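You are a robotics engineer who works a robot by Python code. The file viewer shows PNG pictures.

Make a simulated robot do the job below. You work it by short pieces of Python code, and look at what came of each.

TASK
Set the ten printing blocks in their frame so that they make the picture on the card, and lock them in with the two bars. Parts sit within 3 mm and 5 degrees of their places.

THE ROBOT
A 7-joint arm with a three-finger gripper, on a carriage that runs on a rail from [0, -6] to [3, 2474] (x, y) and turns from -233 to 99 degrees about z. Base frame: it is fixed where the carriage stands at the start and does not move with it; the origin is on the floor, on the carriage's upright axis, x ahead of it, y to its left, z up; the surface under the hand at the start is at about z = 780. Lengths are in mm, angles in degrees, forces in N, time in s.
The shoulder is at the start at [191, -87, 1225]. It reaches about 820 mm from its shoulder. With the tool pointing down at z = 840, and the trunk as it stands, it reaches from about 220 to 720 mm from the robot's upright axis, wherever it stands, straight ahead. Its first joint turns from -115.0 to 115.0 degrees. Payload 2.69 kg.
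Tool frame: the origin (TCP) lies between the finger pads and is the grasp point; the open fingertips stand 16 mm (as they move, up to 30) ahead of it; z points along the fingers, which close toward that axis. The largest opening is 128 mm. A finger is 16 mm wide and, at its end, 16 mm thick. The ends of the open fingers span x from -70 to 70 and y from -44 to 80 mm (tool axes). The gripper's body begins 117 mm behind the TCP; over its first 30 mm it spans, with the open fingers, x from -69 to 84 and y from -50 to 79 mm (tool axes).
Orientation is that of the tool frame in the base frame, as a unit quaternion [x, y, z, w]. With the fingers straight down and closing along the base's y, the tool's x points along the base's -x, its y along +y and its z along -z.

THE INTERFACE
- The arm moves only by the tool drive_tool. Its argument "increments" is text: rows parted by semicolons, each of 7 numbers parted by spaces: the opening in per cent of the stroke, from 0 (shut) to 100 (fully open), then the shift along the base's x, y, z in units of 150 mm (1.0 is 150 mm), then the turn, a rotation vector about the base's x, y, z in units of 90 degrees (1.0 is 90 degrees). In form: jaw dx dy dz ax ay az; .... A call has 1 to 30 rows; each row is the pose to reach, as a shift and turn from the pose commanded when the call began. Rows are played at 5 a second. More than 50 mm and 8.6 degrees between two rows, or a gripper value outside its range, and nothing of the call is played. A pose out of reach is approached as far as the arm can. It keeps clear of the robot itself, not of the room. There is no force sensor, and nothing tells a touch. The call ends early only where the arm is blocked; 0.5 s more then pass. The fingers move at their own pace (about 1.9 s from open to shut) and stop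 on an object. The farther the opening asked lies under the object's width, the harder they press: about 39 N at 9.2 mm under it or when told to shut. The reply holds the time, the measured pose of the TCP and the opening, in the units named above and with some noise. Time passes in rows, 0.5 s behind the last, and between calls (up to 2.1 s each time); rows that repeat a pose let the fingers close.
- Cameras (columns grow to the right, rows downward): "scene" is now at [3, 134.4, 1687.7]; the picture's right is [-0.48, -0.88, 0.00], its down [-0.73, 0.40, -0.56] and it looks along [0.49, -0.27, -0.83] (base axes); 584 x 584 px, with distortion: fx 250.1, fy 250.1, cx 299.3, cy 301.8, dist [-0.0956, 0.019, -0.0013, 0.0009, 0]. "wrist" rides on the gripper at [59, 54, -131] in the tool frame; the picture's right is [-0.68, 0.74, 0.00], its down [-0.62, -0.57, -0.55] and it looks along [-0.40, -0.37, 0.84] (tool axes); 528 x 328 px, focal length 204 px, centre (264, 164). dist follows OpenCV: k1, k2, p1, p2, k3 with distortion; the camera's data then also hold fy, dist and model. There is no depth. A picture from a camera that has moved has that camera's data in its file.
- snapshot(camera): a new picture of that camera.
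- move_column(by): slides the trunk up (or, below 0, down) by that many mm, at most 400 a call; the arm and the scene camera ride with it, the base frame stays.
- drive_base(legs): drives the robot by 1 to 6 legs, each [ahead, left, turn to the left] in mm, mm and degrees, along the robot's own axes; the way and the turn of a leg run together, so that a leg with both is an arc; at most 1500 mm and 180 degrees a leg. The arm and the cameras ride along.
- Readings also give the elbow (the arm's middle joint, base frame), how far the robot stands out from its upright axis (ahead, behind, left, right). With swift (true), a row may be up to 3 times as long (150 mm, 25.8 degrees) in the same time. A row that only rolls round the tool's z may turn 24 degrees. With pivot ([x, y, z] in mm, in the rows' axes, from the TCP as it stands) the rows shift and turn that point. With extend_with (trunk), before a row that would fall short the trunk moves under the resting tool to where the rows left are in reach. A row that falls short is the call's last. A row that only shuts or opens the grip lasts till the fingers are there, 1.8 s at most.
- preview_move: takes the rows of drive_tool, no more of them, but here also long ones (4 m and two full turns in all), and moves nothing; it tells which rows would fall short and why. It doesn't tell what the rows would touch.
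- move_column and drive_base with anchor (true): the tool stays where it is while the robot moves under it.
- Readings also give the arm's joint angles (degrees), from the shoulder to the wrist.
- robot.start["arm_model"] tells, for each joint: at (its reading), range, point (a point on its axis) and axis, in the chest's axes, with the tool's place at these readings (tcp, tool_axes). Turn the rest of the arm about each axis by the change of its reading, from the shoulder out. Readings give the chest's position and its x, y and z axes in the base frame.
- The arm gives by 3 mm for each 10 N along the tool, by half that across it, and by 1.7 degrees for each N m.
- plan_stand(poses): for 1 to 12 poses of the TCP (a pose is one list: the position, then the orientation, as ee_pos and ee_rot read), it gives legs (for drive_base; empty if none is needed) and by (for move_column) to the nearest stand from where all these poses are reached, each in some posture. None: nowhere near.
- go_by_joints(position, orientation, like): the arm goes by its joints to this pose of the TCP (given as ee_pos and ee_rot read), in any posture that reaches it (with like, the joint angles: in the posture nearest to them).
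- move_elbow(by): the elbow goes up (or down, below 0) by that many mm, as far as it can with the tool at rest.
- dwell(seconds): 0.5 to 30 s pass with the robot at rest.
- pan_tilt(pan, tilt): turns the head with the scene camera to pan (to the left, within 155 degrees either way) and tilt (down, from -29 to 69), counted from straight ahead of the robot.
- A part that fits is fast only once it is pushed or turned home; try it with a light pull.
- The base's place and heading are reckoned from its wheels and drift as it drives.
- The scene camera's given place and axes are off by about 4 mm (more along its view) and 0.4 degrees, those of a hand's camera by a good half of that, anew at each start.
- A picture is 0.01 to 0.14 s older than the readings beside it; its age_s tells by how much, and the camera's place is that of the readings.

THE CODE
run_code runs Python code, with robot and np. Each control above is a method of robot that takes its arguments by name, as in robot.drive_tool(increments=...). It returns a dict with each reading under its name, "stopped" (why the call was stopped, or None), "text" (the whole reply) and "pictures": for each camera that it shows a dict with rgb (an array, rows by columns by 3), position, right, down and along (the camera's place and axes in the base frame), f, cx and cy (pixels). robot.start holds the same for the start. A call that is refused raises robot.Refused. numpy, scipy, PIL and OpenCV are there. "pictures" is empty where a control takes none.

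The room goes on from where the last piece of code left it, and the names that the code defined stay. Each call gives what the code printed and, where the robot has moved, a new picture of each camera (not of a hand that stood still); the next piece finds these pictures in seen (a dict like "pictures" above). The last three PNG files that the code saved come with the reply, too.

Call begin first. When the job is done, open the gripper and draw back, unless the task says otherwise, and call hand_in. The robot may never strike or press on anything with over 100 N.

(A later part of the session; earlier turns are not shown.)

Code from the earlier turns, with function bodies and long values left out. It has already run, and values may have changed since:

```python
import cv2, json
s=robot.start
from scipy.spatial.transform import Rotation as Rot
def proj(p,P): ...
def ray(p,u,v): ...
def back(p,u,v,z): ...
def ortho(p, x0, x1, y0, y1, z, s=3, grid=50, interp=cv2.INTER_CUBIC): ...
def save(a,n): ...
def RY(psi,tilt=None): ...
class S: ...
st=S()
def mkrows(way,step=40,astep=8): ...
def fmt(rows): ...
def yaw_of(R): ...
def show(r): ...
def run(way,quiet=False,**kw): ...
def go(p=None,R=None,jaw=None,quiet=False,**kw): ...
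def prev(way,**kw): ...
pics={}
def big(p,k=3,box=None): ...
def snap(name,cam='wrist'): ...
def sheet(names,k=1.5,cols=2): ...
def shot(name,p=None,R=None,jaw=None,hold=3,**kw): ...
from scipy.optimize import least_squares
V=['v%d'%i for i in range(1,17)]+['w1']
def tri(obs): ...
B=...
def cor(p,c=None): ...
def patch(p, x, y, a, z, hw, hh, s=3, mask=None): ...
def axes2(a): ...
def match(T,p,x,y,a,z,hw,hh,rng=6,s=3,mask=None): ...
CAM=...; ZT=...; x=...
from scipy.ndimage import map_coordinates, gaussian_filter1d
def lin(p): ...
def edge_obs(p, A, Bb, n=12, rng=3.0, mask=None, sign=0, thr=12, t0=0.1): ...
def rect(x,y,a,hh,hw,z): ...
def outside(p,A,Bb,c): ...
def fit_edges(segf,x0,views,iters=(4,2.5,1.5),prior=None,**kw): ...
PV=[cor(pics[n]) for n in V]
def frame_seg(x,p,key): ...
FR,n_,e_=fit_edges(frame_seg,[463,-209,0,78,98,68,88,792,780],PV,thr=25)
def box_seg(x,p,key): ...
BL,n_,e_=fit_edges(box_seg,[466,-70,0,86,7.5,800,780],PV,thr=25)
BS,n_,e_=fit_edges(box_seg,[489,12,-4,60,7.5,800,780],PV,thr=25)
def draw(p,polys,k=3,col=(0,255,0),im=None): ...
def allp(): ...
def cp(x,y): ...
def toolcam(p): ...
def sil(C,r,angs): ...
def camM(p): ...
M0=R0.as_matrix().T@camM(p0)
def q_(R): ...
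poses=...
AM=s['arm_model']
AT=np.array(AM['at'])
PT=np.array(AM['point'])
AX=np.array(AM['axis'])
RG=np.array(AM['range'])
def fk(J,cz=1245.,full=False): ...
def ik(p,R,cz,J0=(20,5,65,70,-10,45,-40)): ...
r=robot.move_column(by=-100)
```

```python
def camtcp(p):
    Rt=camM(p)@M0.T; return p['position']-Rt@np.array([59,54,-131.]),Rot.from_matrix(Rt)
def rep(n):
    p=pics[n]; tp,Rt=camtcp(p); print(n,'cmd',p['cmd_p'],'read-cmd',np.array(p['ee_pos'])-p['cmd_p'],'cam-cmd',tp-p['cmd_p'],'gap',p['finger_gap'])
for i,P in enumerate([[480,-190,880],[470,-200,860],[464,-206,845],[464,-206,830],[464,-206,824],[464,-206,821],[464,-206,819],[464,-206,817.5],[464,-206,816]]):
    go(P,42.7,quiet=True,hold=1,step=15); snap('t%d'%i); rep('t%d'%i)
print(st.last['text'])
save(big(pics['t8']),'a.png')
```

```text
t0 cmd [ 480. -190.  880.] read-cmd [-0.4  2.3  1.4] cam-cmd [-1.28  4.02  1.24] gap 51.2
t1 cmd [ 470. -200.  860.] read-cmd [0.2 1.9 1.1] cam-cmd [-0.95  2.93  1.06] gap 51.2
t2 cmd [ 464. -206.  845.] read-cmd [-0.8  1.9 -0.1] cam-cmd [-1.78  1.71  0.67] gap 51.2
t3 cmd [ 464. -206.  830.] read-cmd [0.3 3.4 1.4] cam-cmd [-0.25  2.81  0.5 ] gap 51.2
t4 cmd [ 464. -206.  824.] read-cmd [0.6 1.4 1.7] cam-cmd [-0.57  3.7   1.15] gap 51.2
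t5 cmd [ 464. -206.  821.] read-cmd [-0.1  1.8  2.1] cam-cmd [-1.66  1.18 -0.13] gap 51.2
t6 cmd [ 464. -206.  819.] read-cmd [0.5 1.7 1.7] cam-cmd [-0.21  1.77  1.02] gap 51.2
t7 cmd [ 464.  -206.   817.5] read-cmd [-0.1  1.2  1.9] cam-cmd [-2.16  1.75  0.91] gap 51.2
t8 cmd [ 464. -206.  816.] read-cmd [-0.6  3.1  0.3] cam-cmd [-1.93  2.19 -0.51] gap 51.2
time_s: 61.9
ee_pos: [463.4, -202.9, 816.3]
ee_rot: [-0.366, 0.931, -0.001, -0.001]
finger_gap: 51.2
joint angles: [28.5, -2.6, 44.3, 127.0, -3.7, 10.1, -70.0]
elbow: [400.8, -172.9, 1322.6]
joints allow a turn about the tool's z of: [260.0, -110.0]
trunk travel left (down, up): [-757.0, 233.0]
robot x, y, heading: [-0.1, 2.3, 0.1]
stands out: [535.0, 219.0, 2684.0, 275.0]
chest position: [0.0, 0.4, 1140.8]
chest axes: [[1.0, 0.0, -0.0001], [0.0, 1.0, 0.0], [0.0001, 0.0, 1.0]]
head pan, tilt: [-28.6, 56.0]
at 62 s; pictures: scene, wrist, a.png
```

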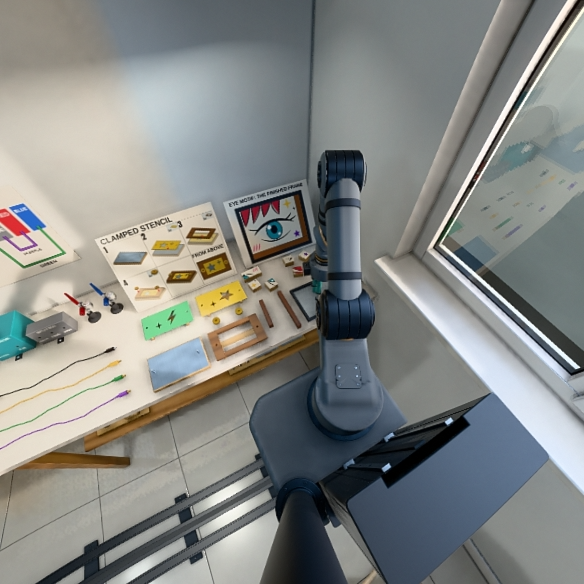

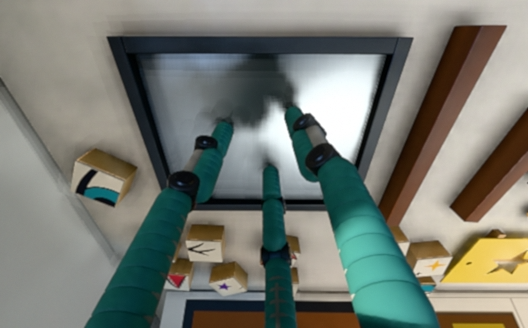

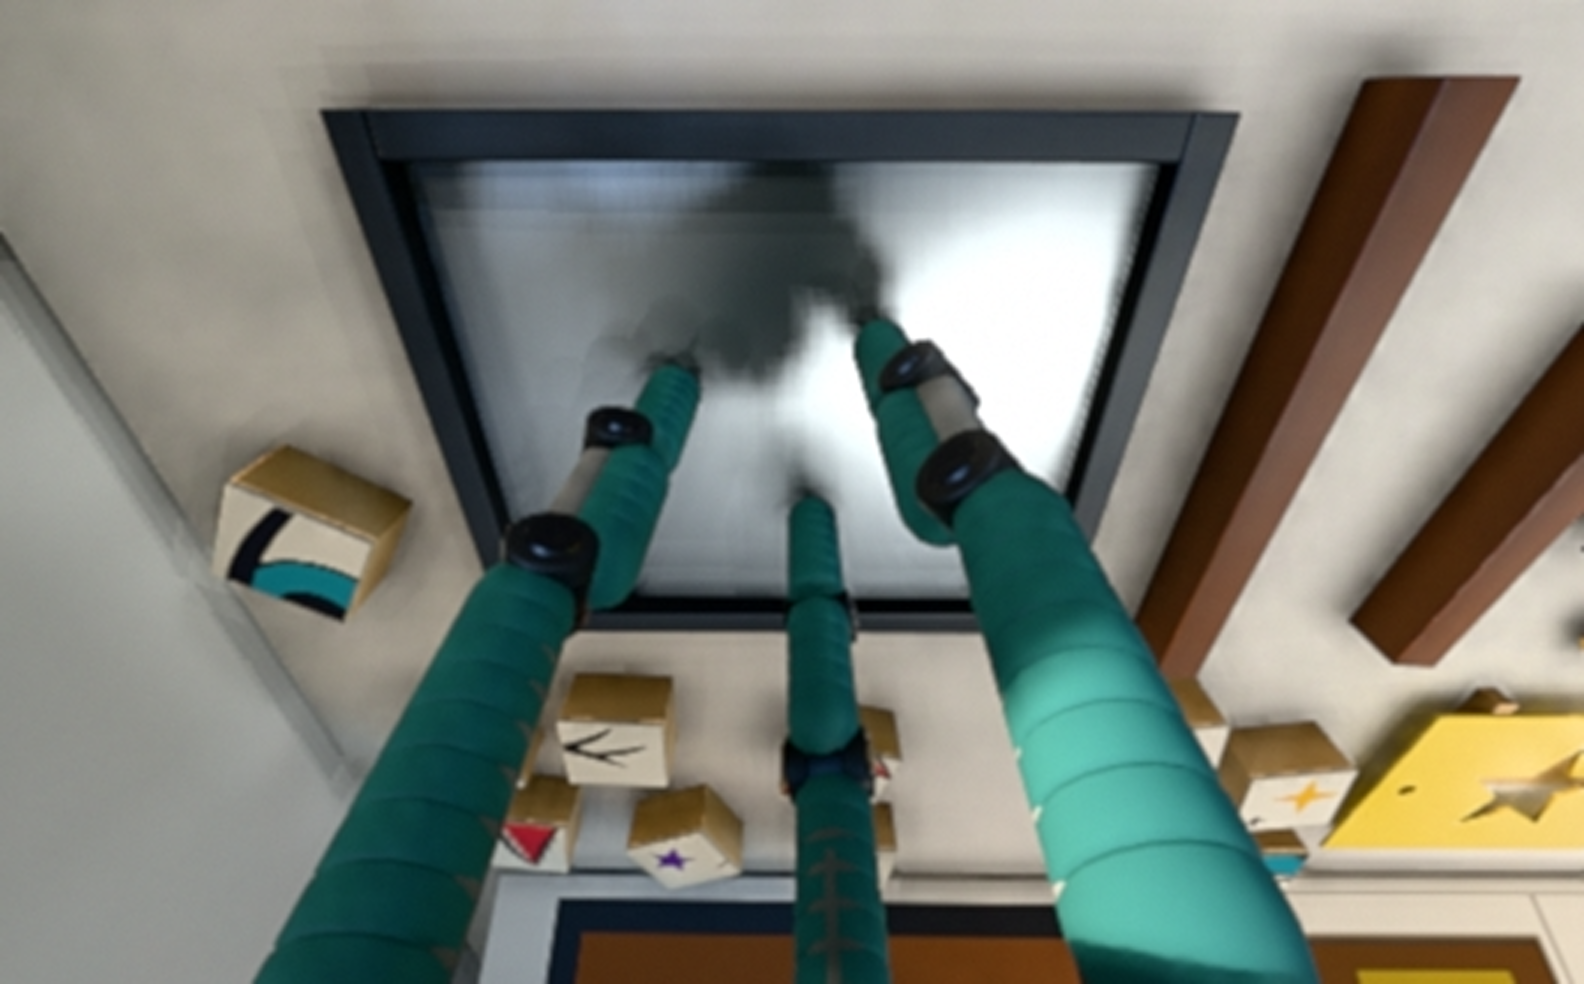

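```python
def fmask(p,d=9):
    im=cv2.GaussianBlur(p['rgb'],(3,3),0).astype(float); R_,G_,B_=im[...,0],im[...,1],im[...,2]
    t=((G_-R_)/(G_+R_+10)>.15)&(G_>=B_*.97)
    t=cv2.morphologyEx(t.astype('u1'),cv2.MORPH_OPEN,np.ones((3,3),'u1'))
    nl,lab,stt,_=cv2.connectedComponentsWithStats(t)
    t=np.isin(lab,[i for i in range(1,nl) if stt[i,4]>60]).astype('u1')
    return cv2.dilate(t,cv2.getStructuringElement(cv2.MORPH_ELLIPSE,(2*d+1,2*d+1)))
def shifted(p,x):
    q=dict(p); Rm=Rot.from_rotvec(np.radians(x[3:6])).as_matrix()
    q['position']=p['position']+x[:3]
    for k in('right','down','along'): q[k]=Rm@p[k]
    return q
def locate(p,extra=(),verbose=False,inner=True):
    lin(p); pc=cor(p); mk=fmask(p); x=np.zeros(6)
    for rng in(4,2,1.5):
        q=shifted(pc,x); segs=[v for k,v in frame_seg(FR,q,None).items() if inner or k[0]!='i']
        for b in extra: segs+=list(box_seg(b,q,None).values())
        P=[];UV=[];NN=[]
        for A,Bb in segs:
            for t,uv,nn in edge_obs(q,A,Bb,n=30,rng=rng,mask=mk,thr=15,t0=.03): P.append(A+(Bb-A)*t);UV.append(uv);NN.append(nn)
        if len(P)<10: return pc,np.zeros(6)
        P,UV,NN=map(np.array,(P,UV,NN))
        def res(x): return np.r_[((proj(shifted(pc,x),P)[0]-UV)*NN).sum(1)/.5,x[:3]/1.,x[3:]/.1]
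        x=least_squares(res,x,loss='soft_l1').x
    if verbose: print('loc',x,len(P),np.median(abs(res(x)[:-6]))*.5)
    return shifted(pc,x),x
def truetcp(q):
    # TCP from a corrected camera
    Mc=M0@Rot.from_rotvec(np.radians(CAM[3:6])).as_matrix(); Rt=camM(q)@Mc.T
    return q['position']-Rt@(np.array([59,54,-131.])+M0@CAM[:3]),Rot.from_matrix(Rt)
for i,z in enumerate([815,814,813,812]):
    go([464,-206,z],quiet=True,hold=1); snap('t%d'%(9+i))
go([464,-206,830],quiet=True,hold=1); snap('t13')
for i in range(14):
    p=pics['t%d'%i]; q,x_=locate(p); tp,Rt=truetcp(q); print(i,p['cmd_p'],'true-cmd',tp-p['cmd_p'],'read-cmd',p['ee_pos']-p['cmd_p'],x_,p['finger_gap'])
```

```text
0 [ 480. -190.  880.] true-cmd [-1.18  2.85  0.57] read-cmd [-0.4  2.3  1.4] [ 0.09 -1.06 -0.69 -0.05 -0.01 -0.01] 51.2
1 [ 470. -200.  860.] true-cmd [-1.09  2.89  1.  ] read-cmd [0.2 1.9 1.1] [-0.11  0.03 -0.05 -0.    0.01 -0.04] 51.2
2 [ 464. -206.  845.] true-cmd [-1.36  2.2  -0.15] read-cmd [-0.8  1.9 -0.1] [ 0.42  0.45 -0.82  0.02  0.    0.  ] 51.2
3 [ 464. -206.  830.] true-cmd [-0.46  3.14  0.48] read-cmd [0.3 3.4 1.4] [-0.2   0.32 -0.01  0.01  0.01 -0.02] 51.2
4 [ 464. -206.  824.] true-cmd [-0.41  3.04  0.21] read-cmd [0.6 1.4 1.7] [ 0.18 -0.62 -0.92 -0.02  0.01  0.  ] 51.2
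5 [ 464. -206.  821.] true-cmd [-0.82  2.16  0.17] read-cmd [-0.1  1.8  2.1] [ 0.74  0.97  0.24  0.01 -0.04 -0.01] 51.2
6 [ 464. -206.  819.] true-cmd [-0.66  1.96  0.37] read-cmd [0.5 1.7 1.7] [-0.42  0.22 -0.63 -0.01  0.01 -0.01] 51.2
7 [ 464.  -206.   817.5] true-cmd [-1.69  1.27  0.43] read-cmd [-0.1  1.2  1.9] [ 0.46 -0.42 -0.5  -0.   -0.01 -0.04] 51.2
8 [ 464. -206.  816.] true-cmd [-0.93  2.3  -0.4 ] read-cmd [-0.6  3.1  0.3] [ 0.92  0.14  0.06  0.   -0.04 -0.03] 51.2
9 [ 464. -206.  815.] true-cmd [-1.44  2.26 -0.29] read-cmd [-0.4  0.8  1.4] [ 0.87  0.8  -1.37  0.04 -0.01 -0.  ] 51.2
10 [ 464. -206.  814.] true-cmd [-1.26  2.17  0.84] read-cmd [-0.3  0.8  2.5] [ 0.88  0.78 -1.38  0.02 -0.01 -0.  ] 51.2
11 [ 464. -206.  813.] true-cmd [-0.38  1.85  0.24] read-cmd [0.3 1.7 2. ] [ 0.68  0.37 -1.31  0.   -0.02  0.01] 51.2
12 [ 464. -206.  812.] true-cmd [-0.57  1.82  1.03] read-cmd [0.2 1.7 2.8] [ 0.56  0.32 -1.34  0.   -0.01  0.01] 51.2
13 [ 464. -206.  830.] true-cmd [ 0.03  1.57 -0.1 ] read-cmd [1.8 0.5 1.3] [ 0.44 -0.37 -1.42 -0.01 -0.01 -0.02] 51.2
at 65 s; pictures: scene, wrist
```

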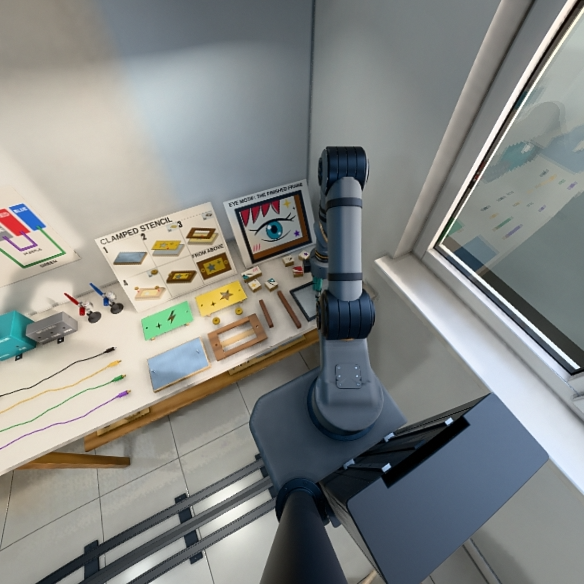

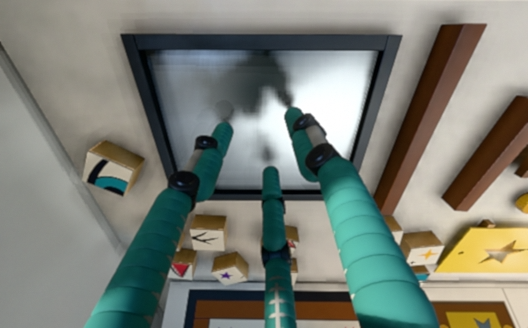

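```python
def where(name='tmp',pr=True,**kw):
    p=snap(name); q,x_=locate(p,**kw); tp,Rt=truetcp(q); p['loc']=q
    if pr: print(name,'cmd',st.p,'true',tp,'d',tp-st.p,'rot',np.degrees((Rt*st.R.inv()).as_rotvec()),'gap',p['finger_gap'])
    return q,tp,Rt
for z in(818,814,812,810.5,809):
    go([464,-206,z],quiet=True,hold=2,step=6); where('u%d'%z)
go([464,-206,860],quiet=True); where()
save(np.hstack([big(pics[n],5,(190,80,330,200)) for n in('u818','u809')]),'a.png')
```

```text
u818 cmd [ 464. -206.  818.] true [ 463.49 -204.12  818.41] d [-0.51  1.88  0.41] rot [-0.04  0.13  0.08] gap 51.2
u814 cmd [ 464. -206.  814.] true [ 463.21 -203.96  814.34] d [-0.79  2.04  0.34] rot [-0.07  0.14  0.12] gap 51.2
u812 cmd [ 464. -206.  812.] true [ 463.11 -203.68  813.  ] d [-0.89  2.32  1.  ] rot [-0.13  0.08  0.06] gap 51.2
u810 cmd [ 464.  -206.   810.5] true [ 463.14 -203.7   812.96] d [-0.86  2.3   2.46] rot [-0.05  0.06  0.06] gap 51.2
u809 cmd [ 464. -206.  809.] true [ 463.11 -203.72  812.94] d [-0.89  2.28  3.94] rot [-0.03  0.04  0.06] gap 51.2
tmp cmd [ 464. -206.  860.] true [ 464.16 -204.9   859.54] d [ 0.16  1.1  -0.46] rot [0.12 0.01 0.1 ] gap 51.2
at 69 s; pictures: scene, wrist, a.png
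```

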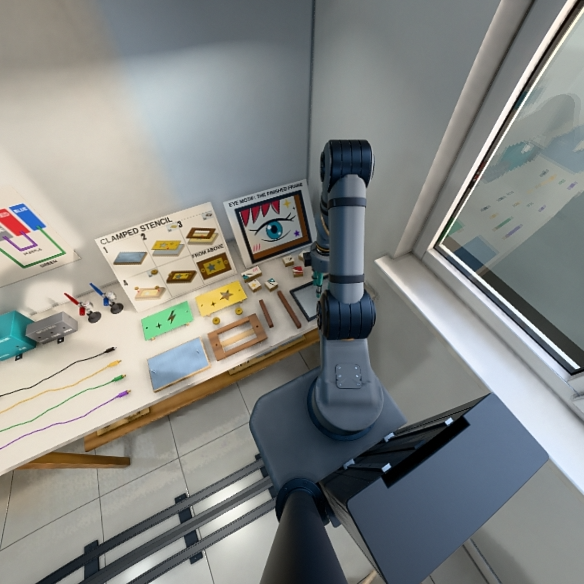

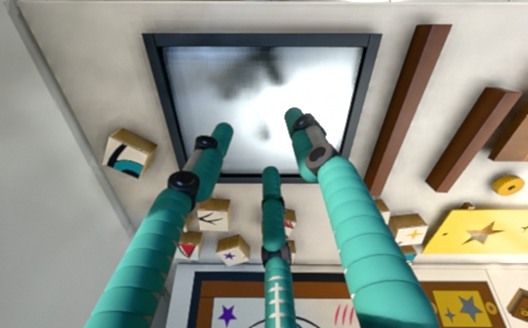

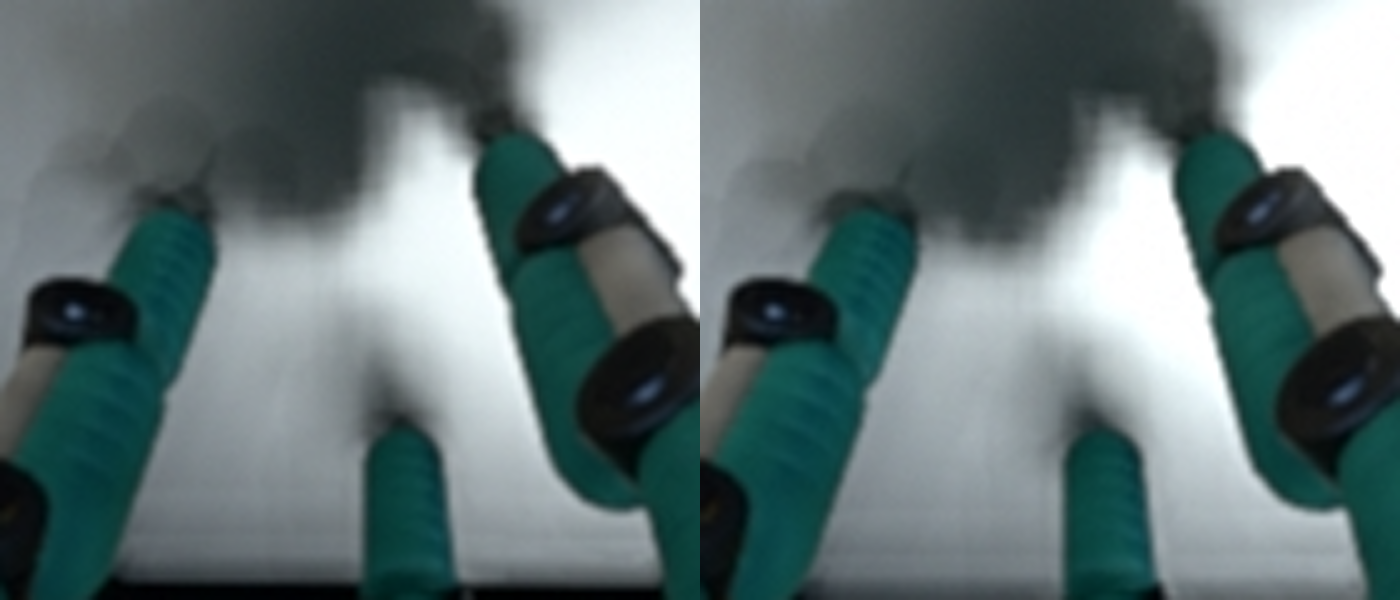

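```python
def top_seg(x,p,key):
    T=rect(*x[:6]); al={i:(T[i],T[(i+1)%4]) for i in range(4)}
    return al[key] if key is not None else al
def mkseg(f):
    return f
BF={}
for k,b in B.items():
    vs=[p for p in PV if np.linalg.norm(p['position']-[b[0],b[1],805])<300]
    x0=[b[0],b[1],b[2],20,20*b[3],ZT]
    x_,n_,e_=fit_edges(top_seg,x0,vs,iters=(2.5,1.5,1.5),prior=lambda x:np.array([(x[5]-ZT)*3]),thr=8)
    BF[k]=x_; print(k,x_,n_,round(e_,2))
save(draw(PV[1],[rect(*b) for b in BF.values()]),'a.png')
save(draw(PV[6],[rect(*b) for b in BF.values()]),'b.png')
```

```text
lashL [ 687.6  -176.46   -5.8    19.44   19.27  804.29] 208 0.27
star [ 679.52 -252.63   24.41   19.66   19.53  803.07] 167 0.25
hair2 [ 662.86 -343.    169.12   19.01   39.39  804.4 ] 126 0.23
hair1 [ 612.24 -187.46 -106.     19.59   17.97  804.53] 238 0.37
lashR [ 597.6  -271.61  176.14   19.43   19.54  804.31] 283 0.24
eyeL [ 599.34 -330.5    91.51   19.35   18.96  804.38] 99 0.22
eyeR [ 498.89 -354.08 -123.56   19.17   19.21  804.39] 59 0.1
eyeB [601.64 -58.15 -79.46  20.92  20.38 804.56] 284 0.39
spark [630.33  -1.11 100.4   19.38  19.65 801.6 ] 123 0.34
blush [690.17  -7.11 182.87  22.02  39.34 804.35] 118 0.2
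at 69 s; pictures: a.png, b.png
```

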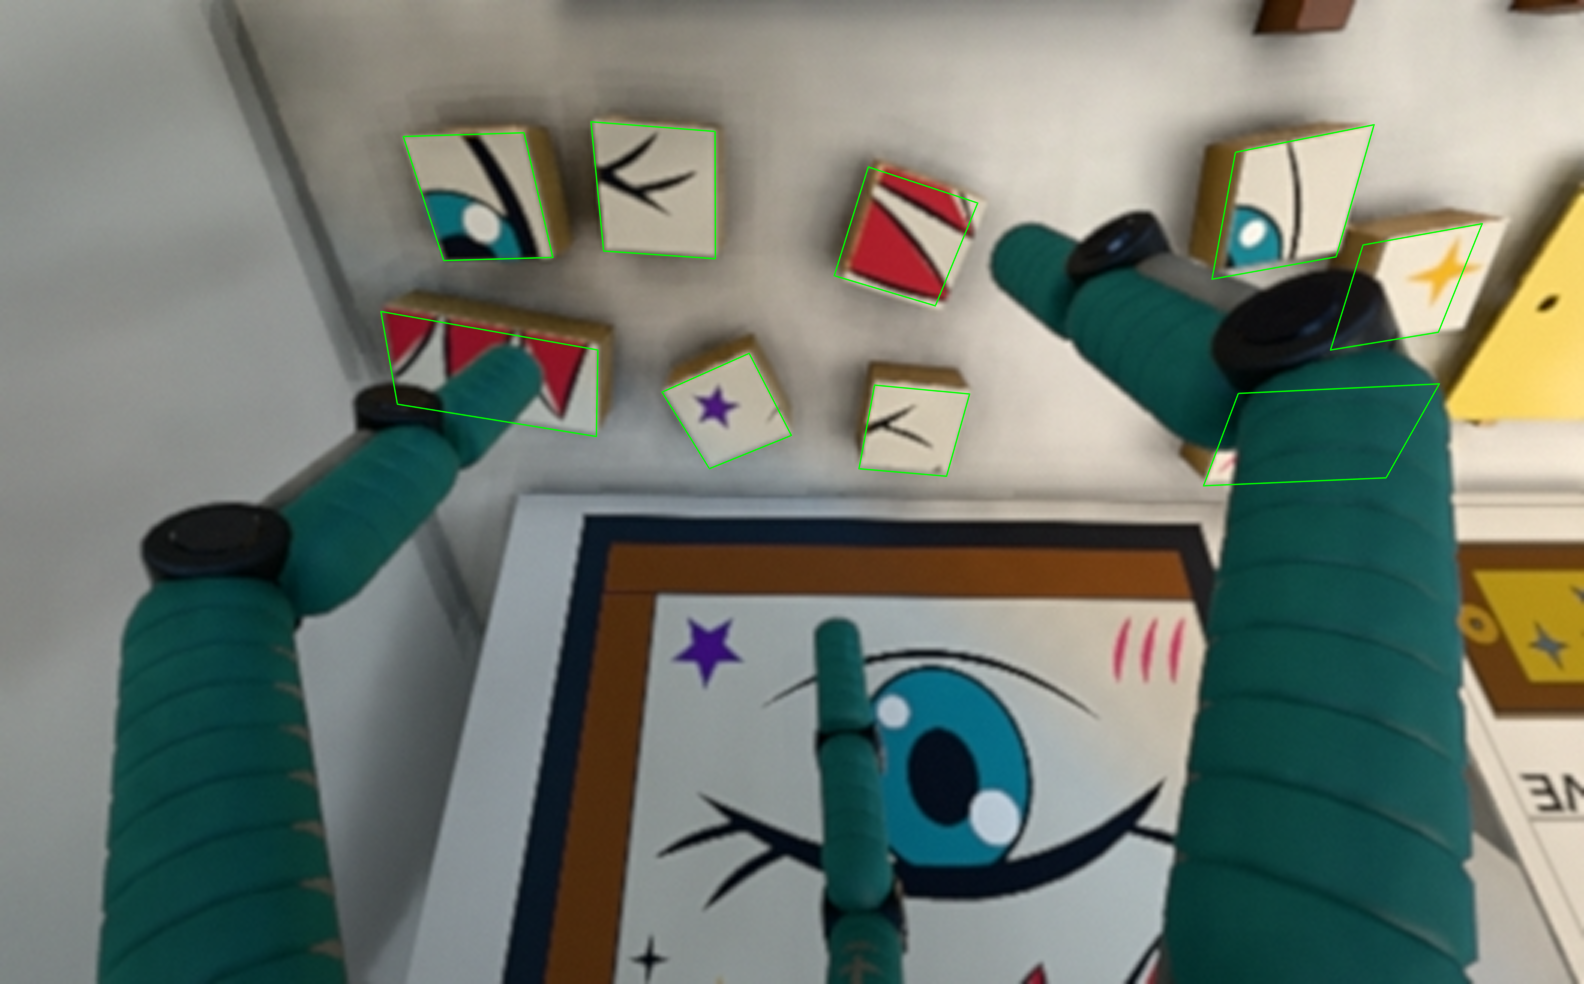

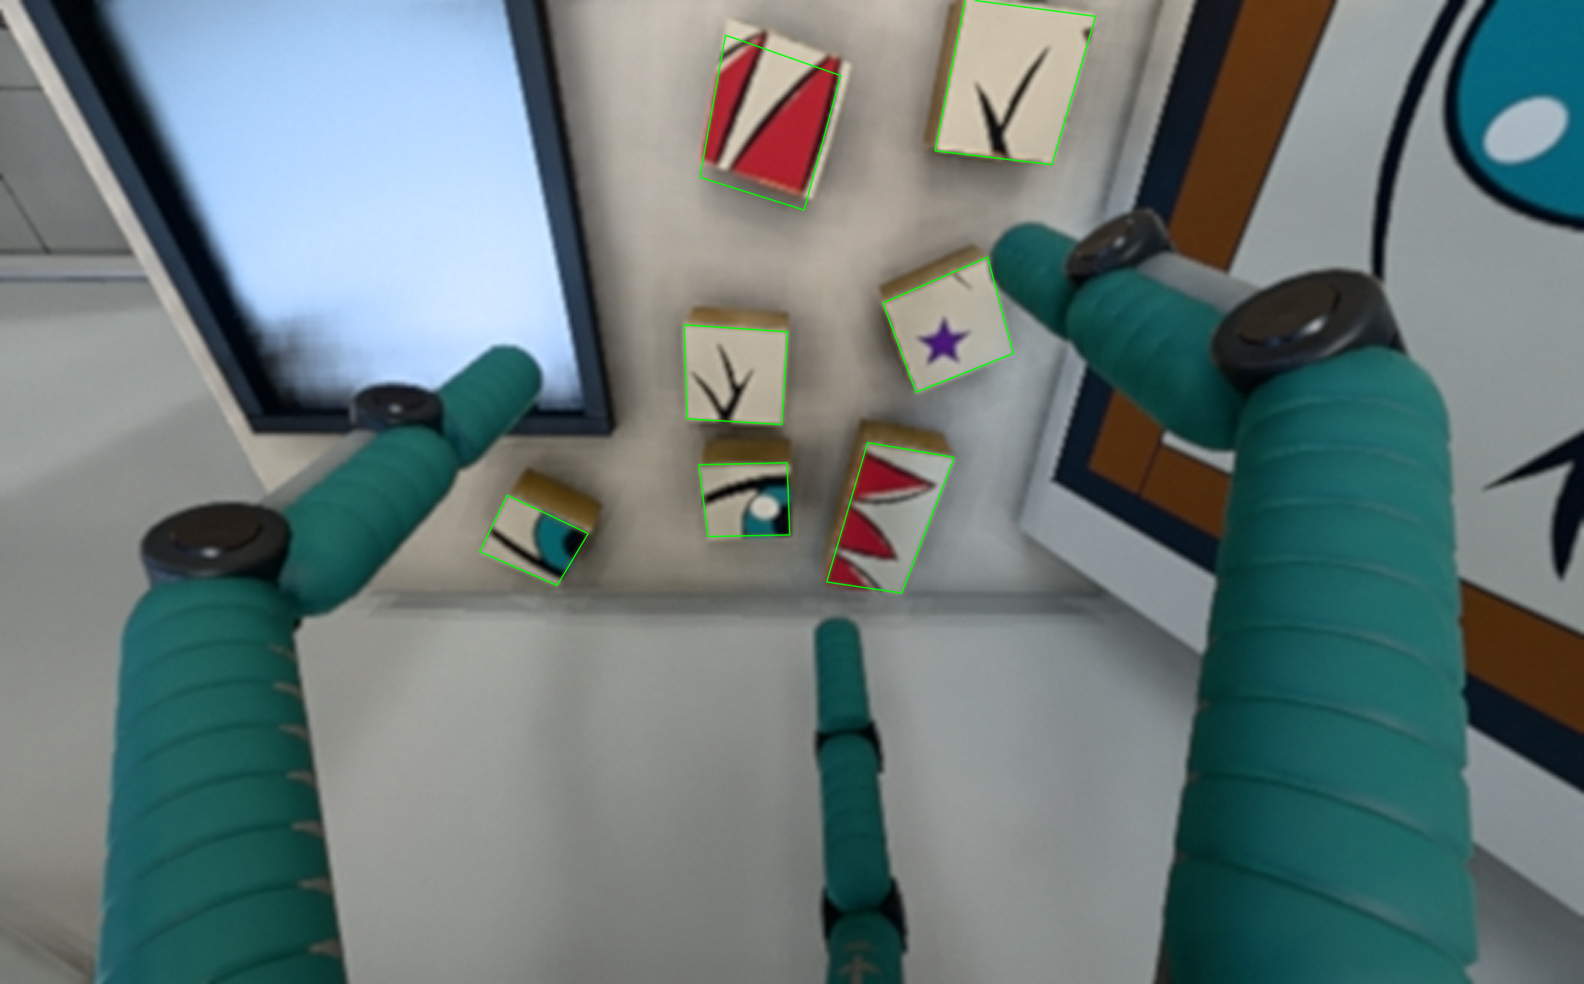

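```python
dv=x[28:].reshape(-1,6)
PV=[cor(pics[n],CAM+np.r_[dv[i],0]) for i,n in enumerate(V)]
PVd=dict(zip(V,PV))
P0={k:[BF[k][0],BF[k][1],BF[k][2]] for k in B}
P0['hair1']=[612.3,-185.5,-106]; P0['eyeB']=[600.5,-58.5,-79.5]; P0['spark']=[629.5,0,100.4]; P0['blush']=[692,-7.1,182.9]
NC={k:B[k][3] for k in B}
def avgpatch(k,pose,s=6,m=7):
    hw=20*NC[k]+m; hh=20+m; acc=0;W=0
    for p in PV:
        d=np.linalg.norm(p['position']-[pose[0],pose[1],ZT])
        o,mk=patch(p,*pose,ZT,hw,hh,s); w=mk*(230/d)**10
        acc=acc+o*w[...,None]; W=W+w
    return (acc/(W[...,None]+1e-9)).astype('u1')
def blockgrid(P):
    T={}
    for k in B:
        o=avgpatch(k,P[k]).copy(); h,w=o.shape[:2]
        for (a,b) in((42,42),(w-43,42),(42,h-43),(w-43,h-43)): cv2.drawMarker(o,(a,b),(0,255,0),cv2.MARKER_CROSS,40,1)
        T[k]=o
    r=[np.hstack([T[k] for k in ks]) for ks in(['hair1','hair2','spark'],['lashL','eyeL','eyeR','lashR'],['blush','eyeB','star'])]
    W=max(a.shape[1] for a in r); return np.vstack([np.pad(a,((0,0),(0,W-a.shape[1]),(0,0))) for a in r])
save(blockgrid(P0),'a.png')
```

```text
at 69 s; pictures: a.png
```

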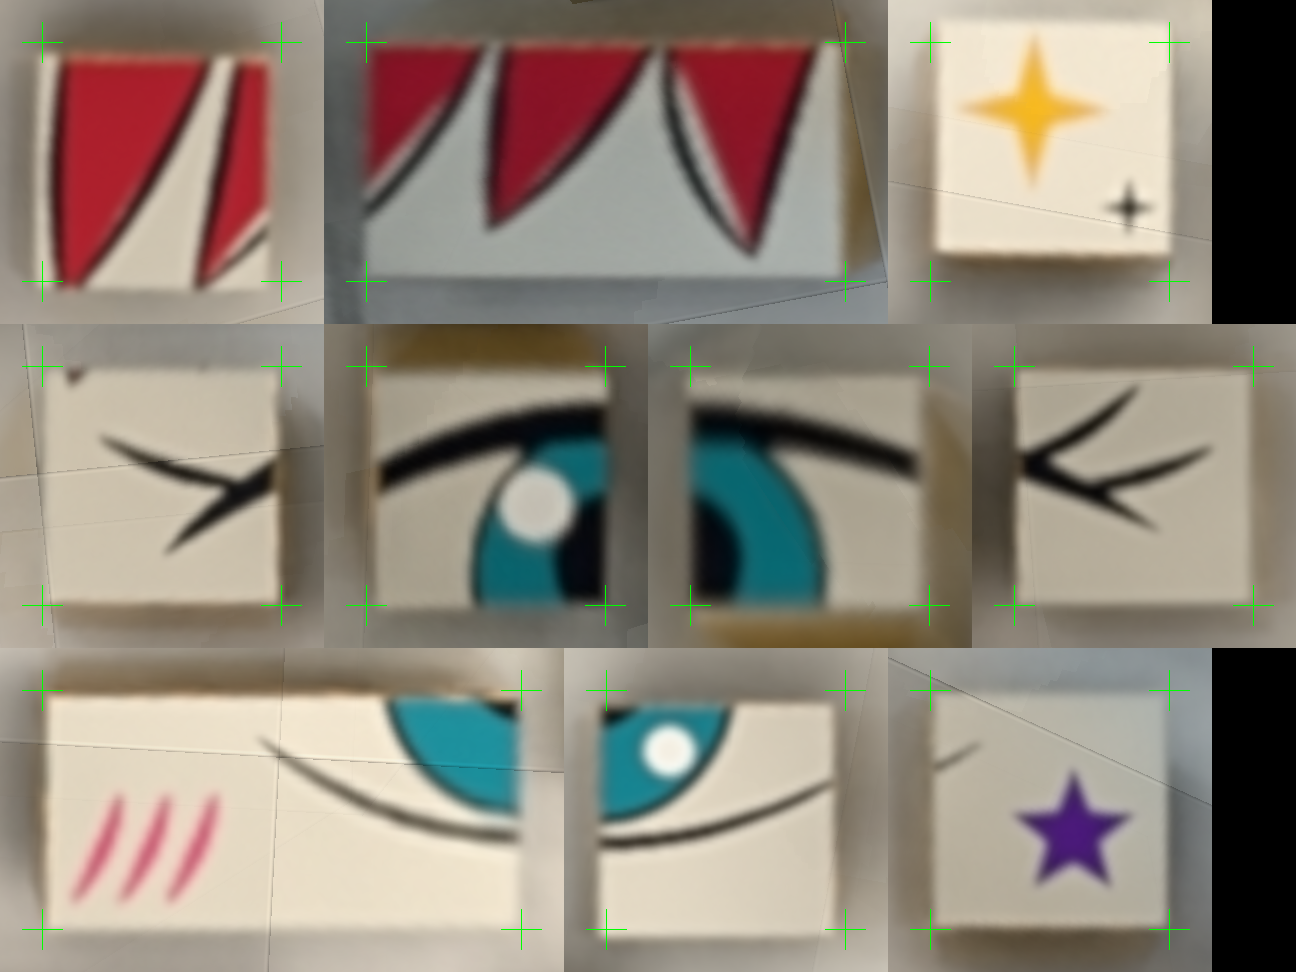

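```python
offs={'hair1':(-1.5,-1.8),'hair2':(-.3,.4),'spark':(.7,4),'lashL':(.15,0),'eyeL':(.9,-.8),'eyeR':(-.5,-1.1),'lashR':(0,0),'blush':(.4,-.4),'eyeB':(-1.25,-1.75),'star':(.25,0)}
POS={}
for k in B:
    up,rt=axes2(P0[k][2]); c=np.array(P0[k][:2])+rt*offs[k][0]+up*offs[k][1]; POS[k]=np.array([*c,P0[k][2],ZT])
save(blockgrid({k:v[:3] for k,v in POS.items()}),'a.png')
TPL={k:avgpatch(k,POS[k][:3],s=3,m=0).astype(float) for k in B}   # 40 x 40 mm at 3 px/mm
def track(k,views,g,fitz=False,search=5,sa=8,tilt=False,verbose=False):
    T=TPL[k]; h,w=T.shape[:2]; ii,jj=np.mgrid[4:h-4:2,4:w-4:2]; U=((jj+.5)/3-w/6).ravel(); Vv=(h/6-(ii+.5)/3).ravel()
    Tv=T[ii.ravel(),jj.ravel()]; g=np.array(g,float)
    def pts(x):
        up,rt=axes2(x[2]); z=np.full(len(U),x[3])
        if len(x)>4: z=z+U*np.radians(x[4])+Vv*np.radians(x[5])
        return np.c_[x[:2]+U[:,None]*rt+Vv[:,None]*up,z]
    def vis(p,x):
        uv,_=proj(p,pts(x)); ok=(uv[:,0]>2)&(uv[:,0]<525)&(uv[:,1]>2)&(uv[:,1]<325)
        if 'fm' not in p: p['fm']=fmask(p,3)|((cv2.dilate(fmask(p,3),np.ones((15,15),'u1'))>0)&(p['rgb'].max(-1)<110)).astype('u1')
        ok[ok]=p['fm'][uv[ok,1].round().astype(int),uv[ok,0].round().astype(int)]==0
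        return ok
    def rs(p,x,ok):
        uv,_=proj(p,pts(x)[ok]); uv=uv.astype('f4')
        I=np.stack([map_coordinates(lin(p)[...,c],[uv[:,1],uv[:,0]],order=1,mode='nearest') for c in range(3)],1); Tt=Tv[ok]
        gain=(I*Tt).sum(0)/(I*I).sum(0)
        return (I*gain-Tt).ravel()/Tt.mean()*10
    use=[(p,vis(p,g)) for p in views]; use=[(p,ok) for p,ok in use if ok.mean()>.3]
    if not use: return None,9
    best=(1e9,g)
    if search:
        for dx in np.arange(-search,search+.1,1.67):
            for dy in np.arange(-search,search+.1,1.67):
                for da in np.arange(-sa,sa+.1,4):
                    x=g+[dx,dy,da,0]; c=sum(np.log1p(rs(p,x,ok&(np.arange(len(ok))%5==0))**2).mean() for p,ok in use[:2])
                    if c<best[0]: best=(c,x)
    x=best[1].copy()
    if tilt: x=np.r_[x,0,0]
    free=[0,1,2]+([3] if fitz else [])+([4,5] if tilt else [])
    for it in range(2):
        use=[(p,vis(p,x)) for p,_ in use]; use=[(p,ok) for p,ok in use if ok.mean()>.2]
        def f(y):
            z=x.copy(); z[free]+=y; return np.concatenate([rs(p,z,ok) for p,ok in use])
        def jac(y): return np.stack([(f(y+e*.15)-f(y-e*.15))/.3 for e in np.eye(len(y))],1)
        so=least_squares(f,np.zeros(len(free)),jac=jac,loss='cauchy',f_scale=1.,max_nfev=25); x[free]+=so.x
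    return x,float(np.sqrt(np.mean(np.minimum(so.fun**2,9))))
for k in B:
    for n in ('v2','v7','v11','v12','v16'):
        x_,e=track(k,[PVd[n]],POS[k]+[2,-2,3,0])
        if x_ is not None: print(k,n,x_-POS[k],round(e,2))
print(POS)
```

```text
lashL v2 [-0.16 -0.16  0.23  0.  ] 0.58
lashL v7 [0.11 0.04 0.09 0.  ] 0.19
lashL v11 [-0.08  0.13  0.01  0.  ] 0.24
star v2 [-0.17 -0.07  0.22  0.  ] 0.35
star v7 [ 0.07 -0.03 -0.02  0.  ] 0.31
star v11 [ 0.03  0.02 -0.04  0.  ] 0.16
star v12 [-0.17 -0.28 -0.35  0.  ] 0.31
hair2 v2 [-0.08  0.21  0.25  0.  ] 0.54
hair2 v7 [-0.13  0.06  0.09  0.  ] 0.86
hair2 v11 [ 0.05 -0.07 -0.09  0.  ] 0.26
hair1 v2 [-0.05 -0.14  0.01  0.  ] 0.32
hair1 v7 [ 0.15  0.18 -0.01  0.  ] 0.36
hair1 v11 [-0.05  0.16  0.06  0.  ] 0.52
hair1 v12 [ 0.14  0.11 -0.12  0.  ] 1.47
lashR v2 [ 0.05  0.   -0.13  0.  ] 0.32
lashR v7 [-0.06  0.03  0.35  0.  ] 0.49
lashR v11 [-0.01  0.08  0.06  0.  ] 0.55
lashR v12 [ 0.09 -0.32 -0.03  0.  ] 1.0
eyeL v2 [-0.03  0.05  0.21  0.  ] 0.3
eyeL v7 [ 0.08 -0.14 -0.48  0.  ] 0.73
eyeR v7 [-0.19 -0.23  0.85  0.  ] 0.75
eyeR v11 [ 0.07 -0.12  0.59  0.  ] 0.75
eyeR v12 [-0.08 -0.17  0.89  0.  ] 0.99
eyeB v2 [-0.15 -0.09  0.2   0.  ] 0.34
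eyeB v11 [ 0.07  0.13 -0.16  0.  ] 0.65
eyeB v12 [ 0.11 -0.01 -0.09  0.  ] 0.36
eyeB v16 [ 0.09  0.11 -0.26  0.  ] 0.48
spark v2 [-0.48  0.56 -0.51  0.  ] 0.84
spark v11 [-0.17  0.   -0.09  0.  ] 0.23
spark v12 [-0.   -0.1  -0.25  0.  ] 0.16
spark v16 [ 0.11  0.07 -0.06  0.  ] 0.21
blush v16 [ 0.05 -0.1  -0.06  0.  ] 0.28
{'lashL': array([ 687.58, -176.61,   -5.8 ,  804.39]), 'star': array([ 679.63, -252.86,   24.41,  804.39]), 'hair2': array([ 662.41, -343.22,  169.12,  804.39]), 'hair1': array([ 614.24, -184.18, -106.  ,  804.39]), 'lashR': array([ 597.6 , -271.61,  176.14,  804.39]), 'eyeL': array([ 600.26, -331.28,   91.51,  804.39]), 'eyeR': array([ 499.91, -353.44, -123.56,  804.39]), 'eyeB': array([601.41, -56.55, -79.5 , 804.39]), 'spark': array([629.47,   4.06, 100.4 , 804.39]), 'blush': array([692.38,  -6.68, 182.9 , 804.39])}
at 69 s; pictures: a.png
```

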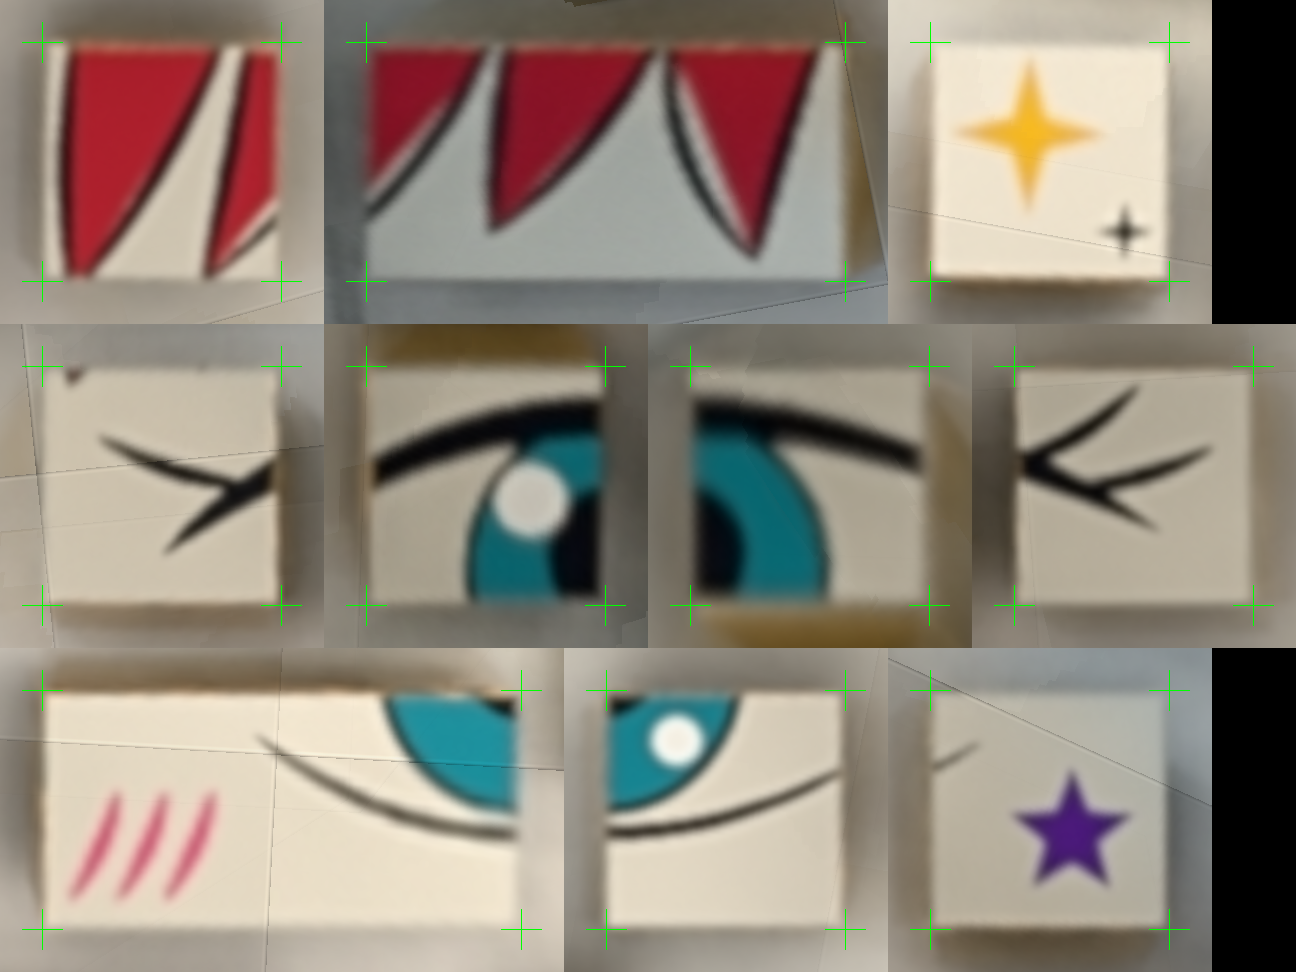

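```python
go([504,-207,845],30,quiet=True)
for z in(829,826,824,822.5,821):
    go([504,-207,z],quiet=True,hold=1,step=8); where()
go([504,-207,860],quiet=True)
go([610,-123,860],30,quiet=True); where()
go([610,-123,830],30,quiet=True); q,tp,Rt=where('tb')
save(big(pics['tb']),'a.png')
```

```text
tmp cmd [ 504. -207.  829.] true [ 503.59 -206.01  829.04] d [-0.41  0.99  0.04] rot [0.13 0.25 0.18] gap 51.2
tmp cmd [ 504. -207.  826.] true [ 503.55 -205.98  826.05] d [-0.45  1.02  0.05] rot [0.25 0.27 0.1 ] gap 51.2
tmp cmd [ 504. -207.  824.] true [ 503.58 -205.75  824.05] d [-0.42  1.25  0.05] rot [0.14 0.28 0.13] gap 51.2
tmp cmd [ 504.  -207.   822.5] true [ 502.73 -205.28  823.14] d [-1.27  1.72  0.64] rot [0.1  0.17 0.13] gap 51.2
tmp cmd [ 504. -207.  821.] true [ 503.72 -205.28  822.82] d [-0.28  1.72  1.82] rot [ 0.17 -0.05  0.22] gap 51.2
tmp cmd [ 610. -123.  860.] true [ 609.53 -119.38  861.66] d [-0.47  3.62  1.66] rot [0.04 0.45 0.14] gap 51.2
tb cmd [ 610. -123.  830.] true [ 610.25 -119.04  831.7 ] d [0.25 3.96 1.7 ] rot [0.27 0.34 0.14] gap 51.2
at 76 s; pictures: scene, wrist, a.png
```

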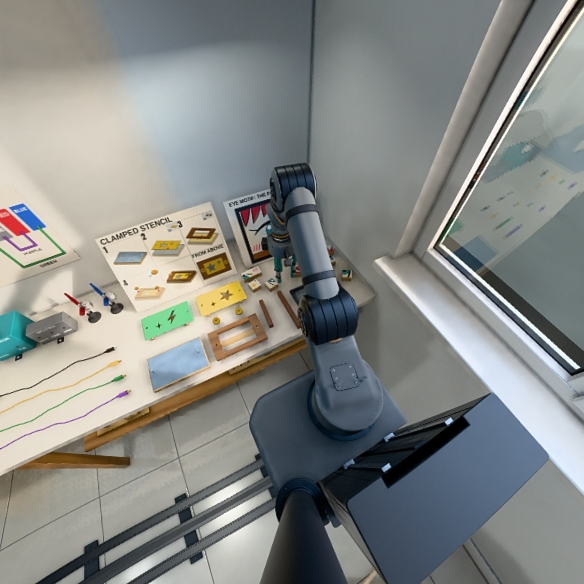

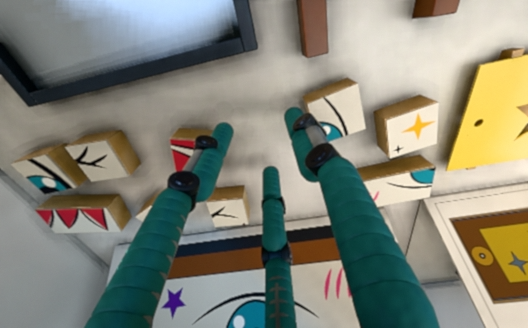

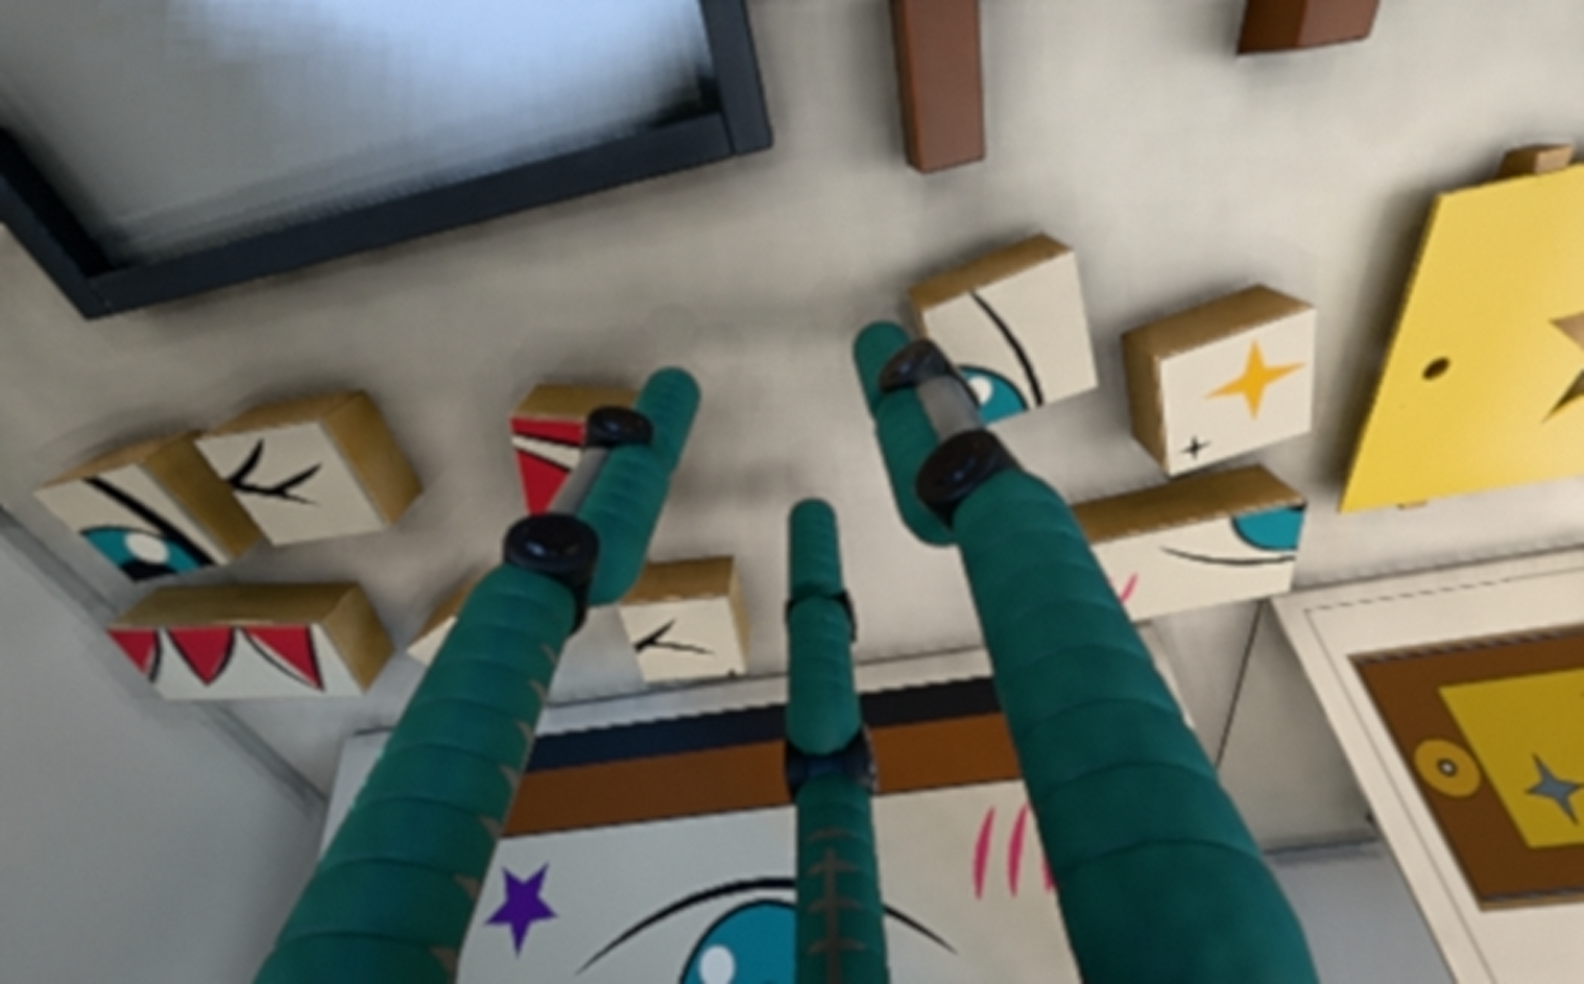

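```python
BARS={'long':BL.copy(),'short':BS.copy()}
def hullmask(q,boxes,shape=(328,528),d=2):
    m_=np.zeros(shape,'u1')
    for (x_,y_,a_,hh,hw,zt,zb) in boxes:
        uv,z=proj(q,np.array(rect(x_,y_,a_,hh,hw,zt)+rect(x_,y_,a_,hh,hw,zb)))
        if (z>20).all(): cv2.fillConvexPoly(m_,cv2.convexHull(np.round(uv).astype('i4')),1)
    return cv2.dilate(m_,np.ones((2*d+1,2*d+1),'u1'))
def bbox(k,P=None):
    P=POS[k] if P is None else P
    return (P[0],P[1],P[2],19.5,20*NC[k]-.5,P[3],P[3]-24)
def locate(p,skip=(),occ=(),verbose=False,useblocks=True):
    lin(p); pc=cor(p); x=np.zeros(6)
    mk=fmask(p)|hullmask(pc,[bbox(k) for k in POS if k not in skip]+[tuple(b) for k,b in BARS.items() if k not in skip]+list(occ),d=3)
    BP=[];BU=[];BW=[];used=[]
    if useblocks:
        cand=sorted([k for k in POS if k not in skip],key=lambda k:np.linalg.norm(pc['position']-POS[k][[0,1,3]]))
        for k in cand:
            d=np.linalg.norm(pc['position']-POS[k][[0,1,3]])
            if d>280 or len(used)>=5: continue
            uv,_=proj(pc,np.array(rect(*bbox(k)[:6])+[POS[k][[0,1,3]]]))
            ins=(uv[:,0]>0)&(uv[:,0]<527)&(uv[:,1]>0)&(uv[:,1]<327)
            if ins.sum()<4 or fmask(p,2)[uv[ins,1].astype(int),uv[ins,0].astype(int)].sum()>1: continue
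            t_,e=track(k,[pc],POS[k],search=1.67,sa=0)
            if t_ is None or e>.9 or np.linalg.norm(t_[:2]-POS[k][:2])>3.5: continue
            BP.append(POS[k][[0,1,3]]); BU.append(proj(pc,t_[[0,1,3]])[0]); used.append(k)
    for rng in(3,1.5):
        q=shifted(pc,x); P=[];UV=[];NN=[]
        for A,Bb in frame_seg(FR,q,None).values():
            for t,uv,nn in edge_obs(q,A,Bb,n=30,rng=rng,mask=mk,thr=15,t0=.03): P.append(A+(Bb-A)*t);UV.append(uv);NN.append(nn)
        P,UV,NN=map(np.array,(P,UV,NN))
        def res(x):
            q=shifted(pc,x); o=[x[:3]/.8,x[3:]/.08]
            if len(P): o.append(((proj(q,P)[0]-UV)*NN).sum(1)/.9)
            if BP: o.append((proj(q,np.array(BP))[0]-np.array(BU)).ravel()/.2)
            return np.concatenate(o)
        x=least_squares(res,x,loss='soft_l1').x
    if verbose: print('loc',x,len(P),used)
    return shifted(pc,x),x
go([610,-126,820],quiet=True,step=10); where(verbose=True)
for z in(813,810,808,806.5,805):
    go([610,-126,z],quiet=True,hold=1,step=6); q,tp,Rt=where(verbose=True)
    if tp[2]-z>3.5: break
go([610,-126,870],quiet=True); where()
```

```text
loc [ 0.49  0.6  -0.06 -0.01  0.01  0.01] 32 ['eyeB', 'spark', 'lashL', 'lashR', 'eyeL']
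tmp cmd [ 610. -126.  820.] true [ 609.86 -123.13  820.65] d [-0.14  2.87  0.65] rot [0.18 0.25 0.16] gap 51.2
loc [ 0.13  0.04 -0.25  0.01  0.01 -0.01] 31 ['eyeB', 'spark', 'lashL', 'lashR', 'eyeL']
tmp cmd [ 610. -126.  813.] true [ 608.86 -122.81  813.54] d [-1.14  3.19  0.54] rot [0.14 0.27 0.15] gap 51.2
loc [-0.42 -0.14 -0.59 -0.    0.02  0.03] 29 ['eyeB', 'spark', 'lashL', 'lashR', 'eyeL']
tmp cmd [ 610. -126.  810.] true [ 609.01 -123.4   810.58] d [-0.99  2.6   0.58] rot [0.1  0.22 0.13] gap 51.2
loc [-0.25 -0.88 -1.04 -0.03  0.02 -0.01] 30 ['eyeB', 'spark', 'lashL', 'lashR', 'eyeL']
tmp cmd [ 610. -126.  808.] true [ 609.   -123.52  809.19] d [-1.    2.48  1.19] rot [0.13 0.17 0.17] gap 51.2
loc [-0.26 -0.86 -1.08 -0.04  0.02 -0.  ] 30 ['eyeB', 'spark', 'lashL', 'lashR', 'eyeL']
tmp cmd [ 610.  -126.   806.5] true [ 609.11 -123.53  809.1 ] d [-0.89  2.47  2.6 ] rot [0.08 0.07 0.16] gap 51.2
loc [-0.26 -0.85 -1.09 -0.03  0.02 -0.01] 30 ['eyeB', 'spark', 'lashL', 'lashR', 'eyeL']
tmp cmd [ 610. -126.  805.] true [ 609.11 -123.52  809.09] d [-0.89  2.48  4.09] rot [0.08 0.07 0.16] gap 51.2
tmp cmd [ 610. -126.  870.] true [ 610.51 -125.19  870.62] d [0.51 0.81 0.62] rot [0.15 0.05 0.02] gap 51.2
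at 80 s; pictures: scene, wrist
```

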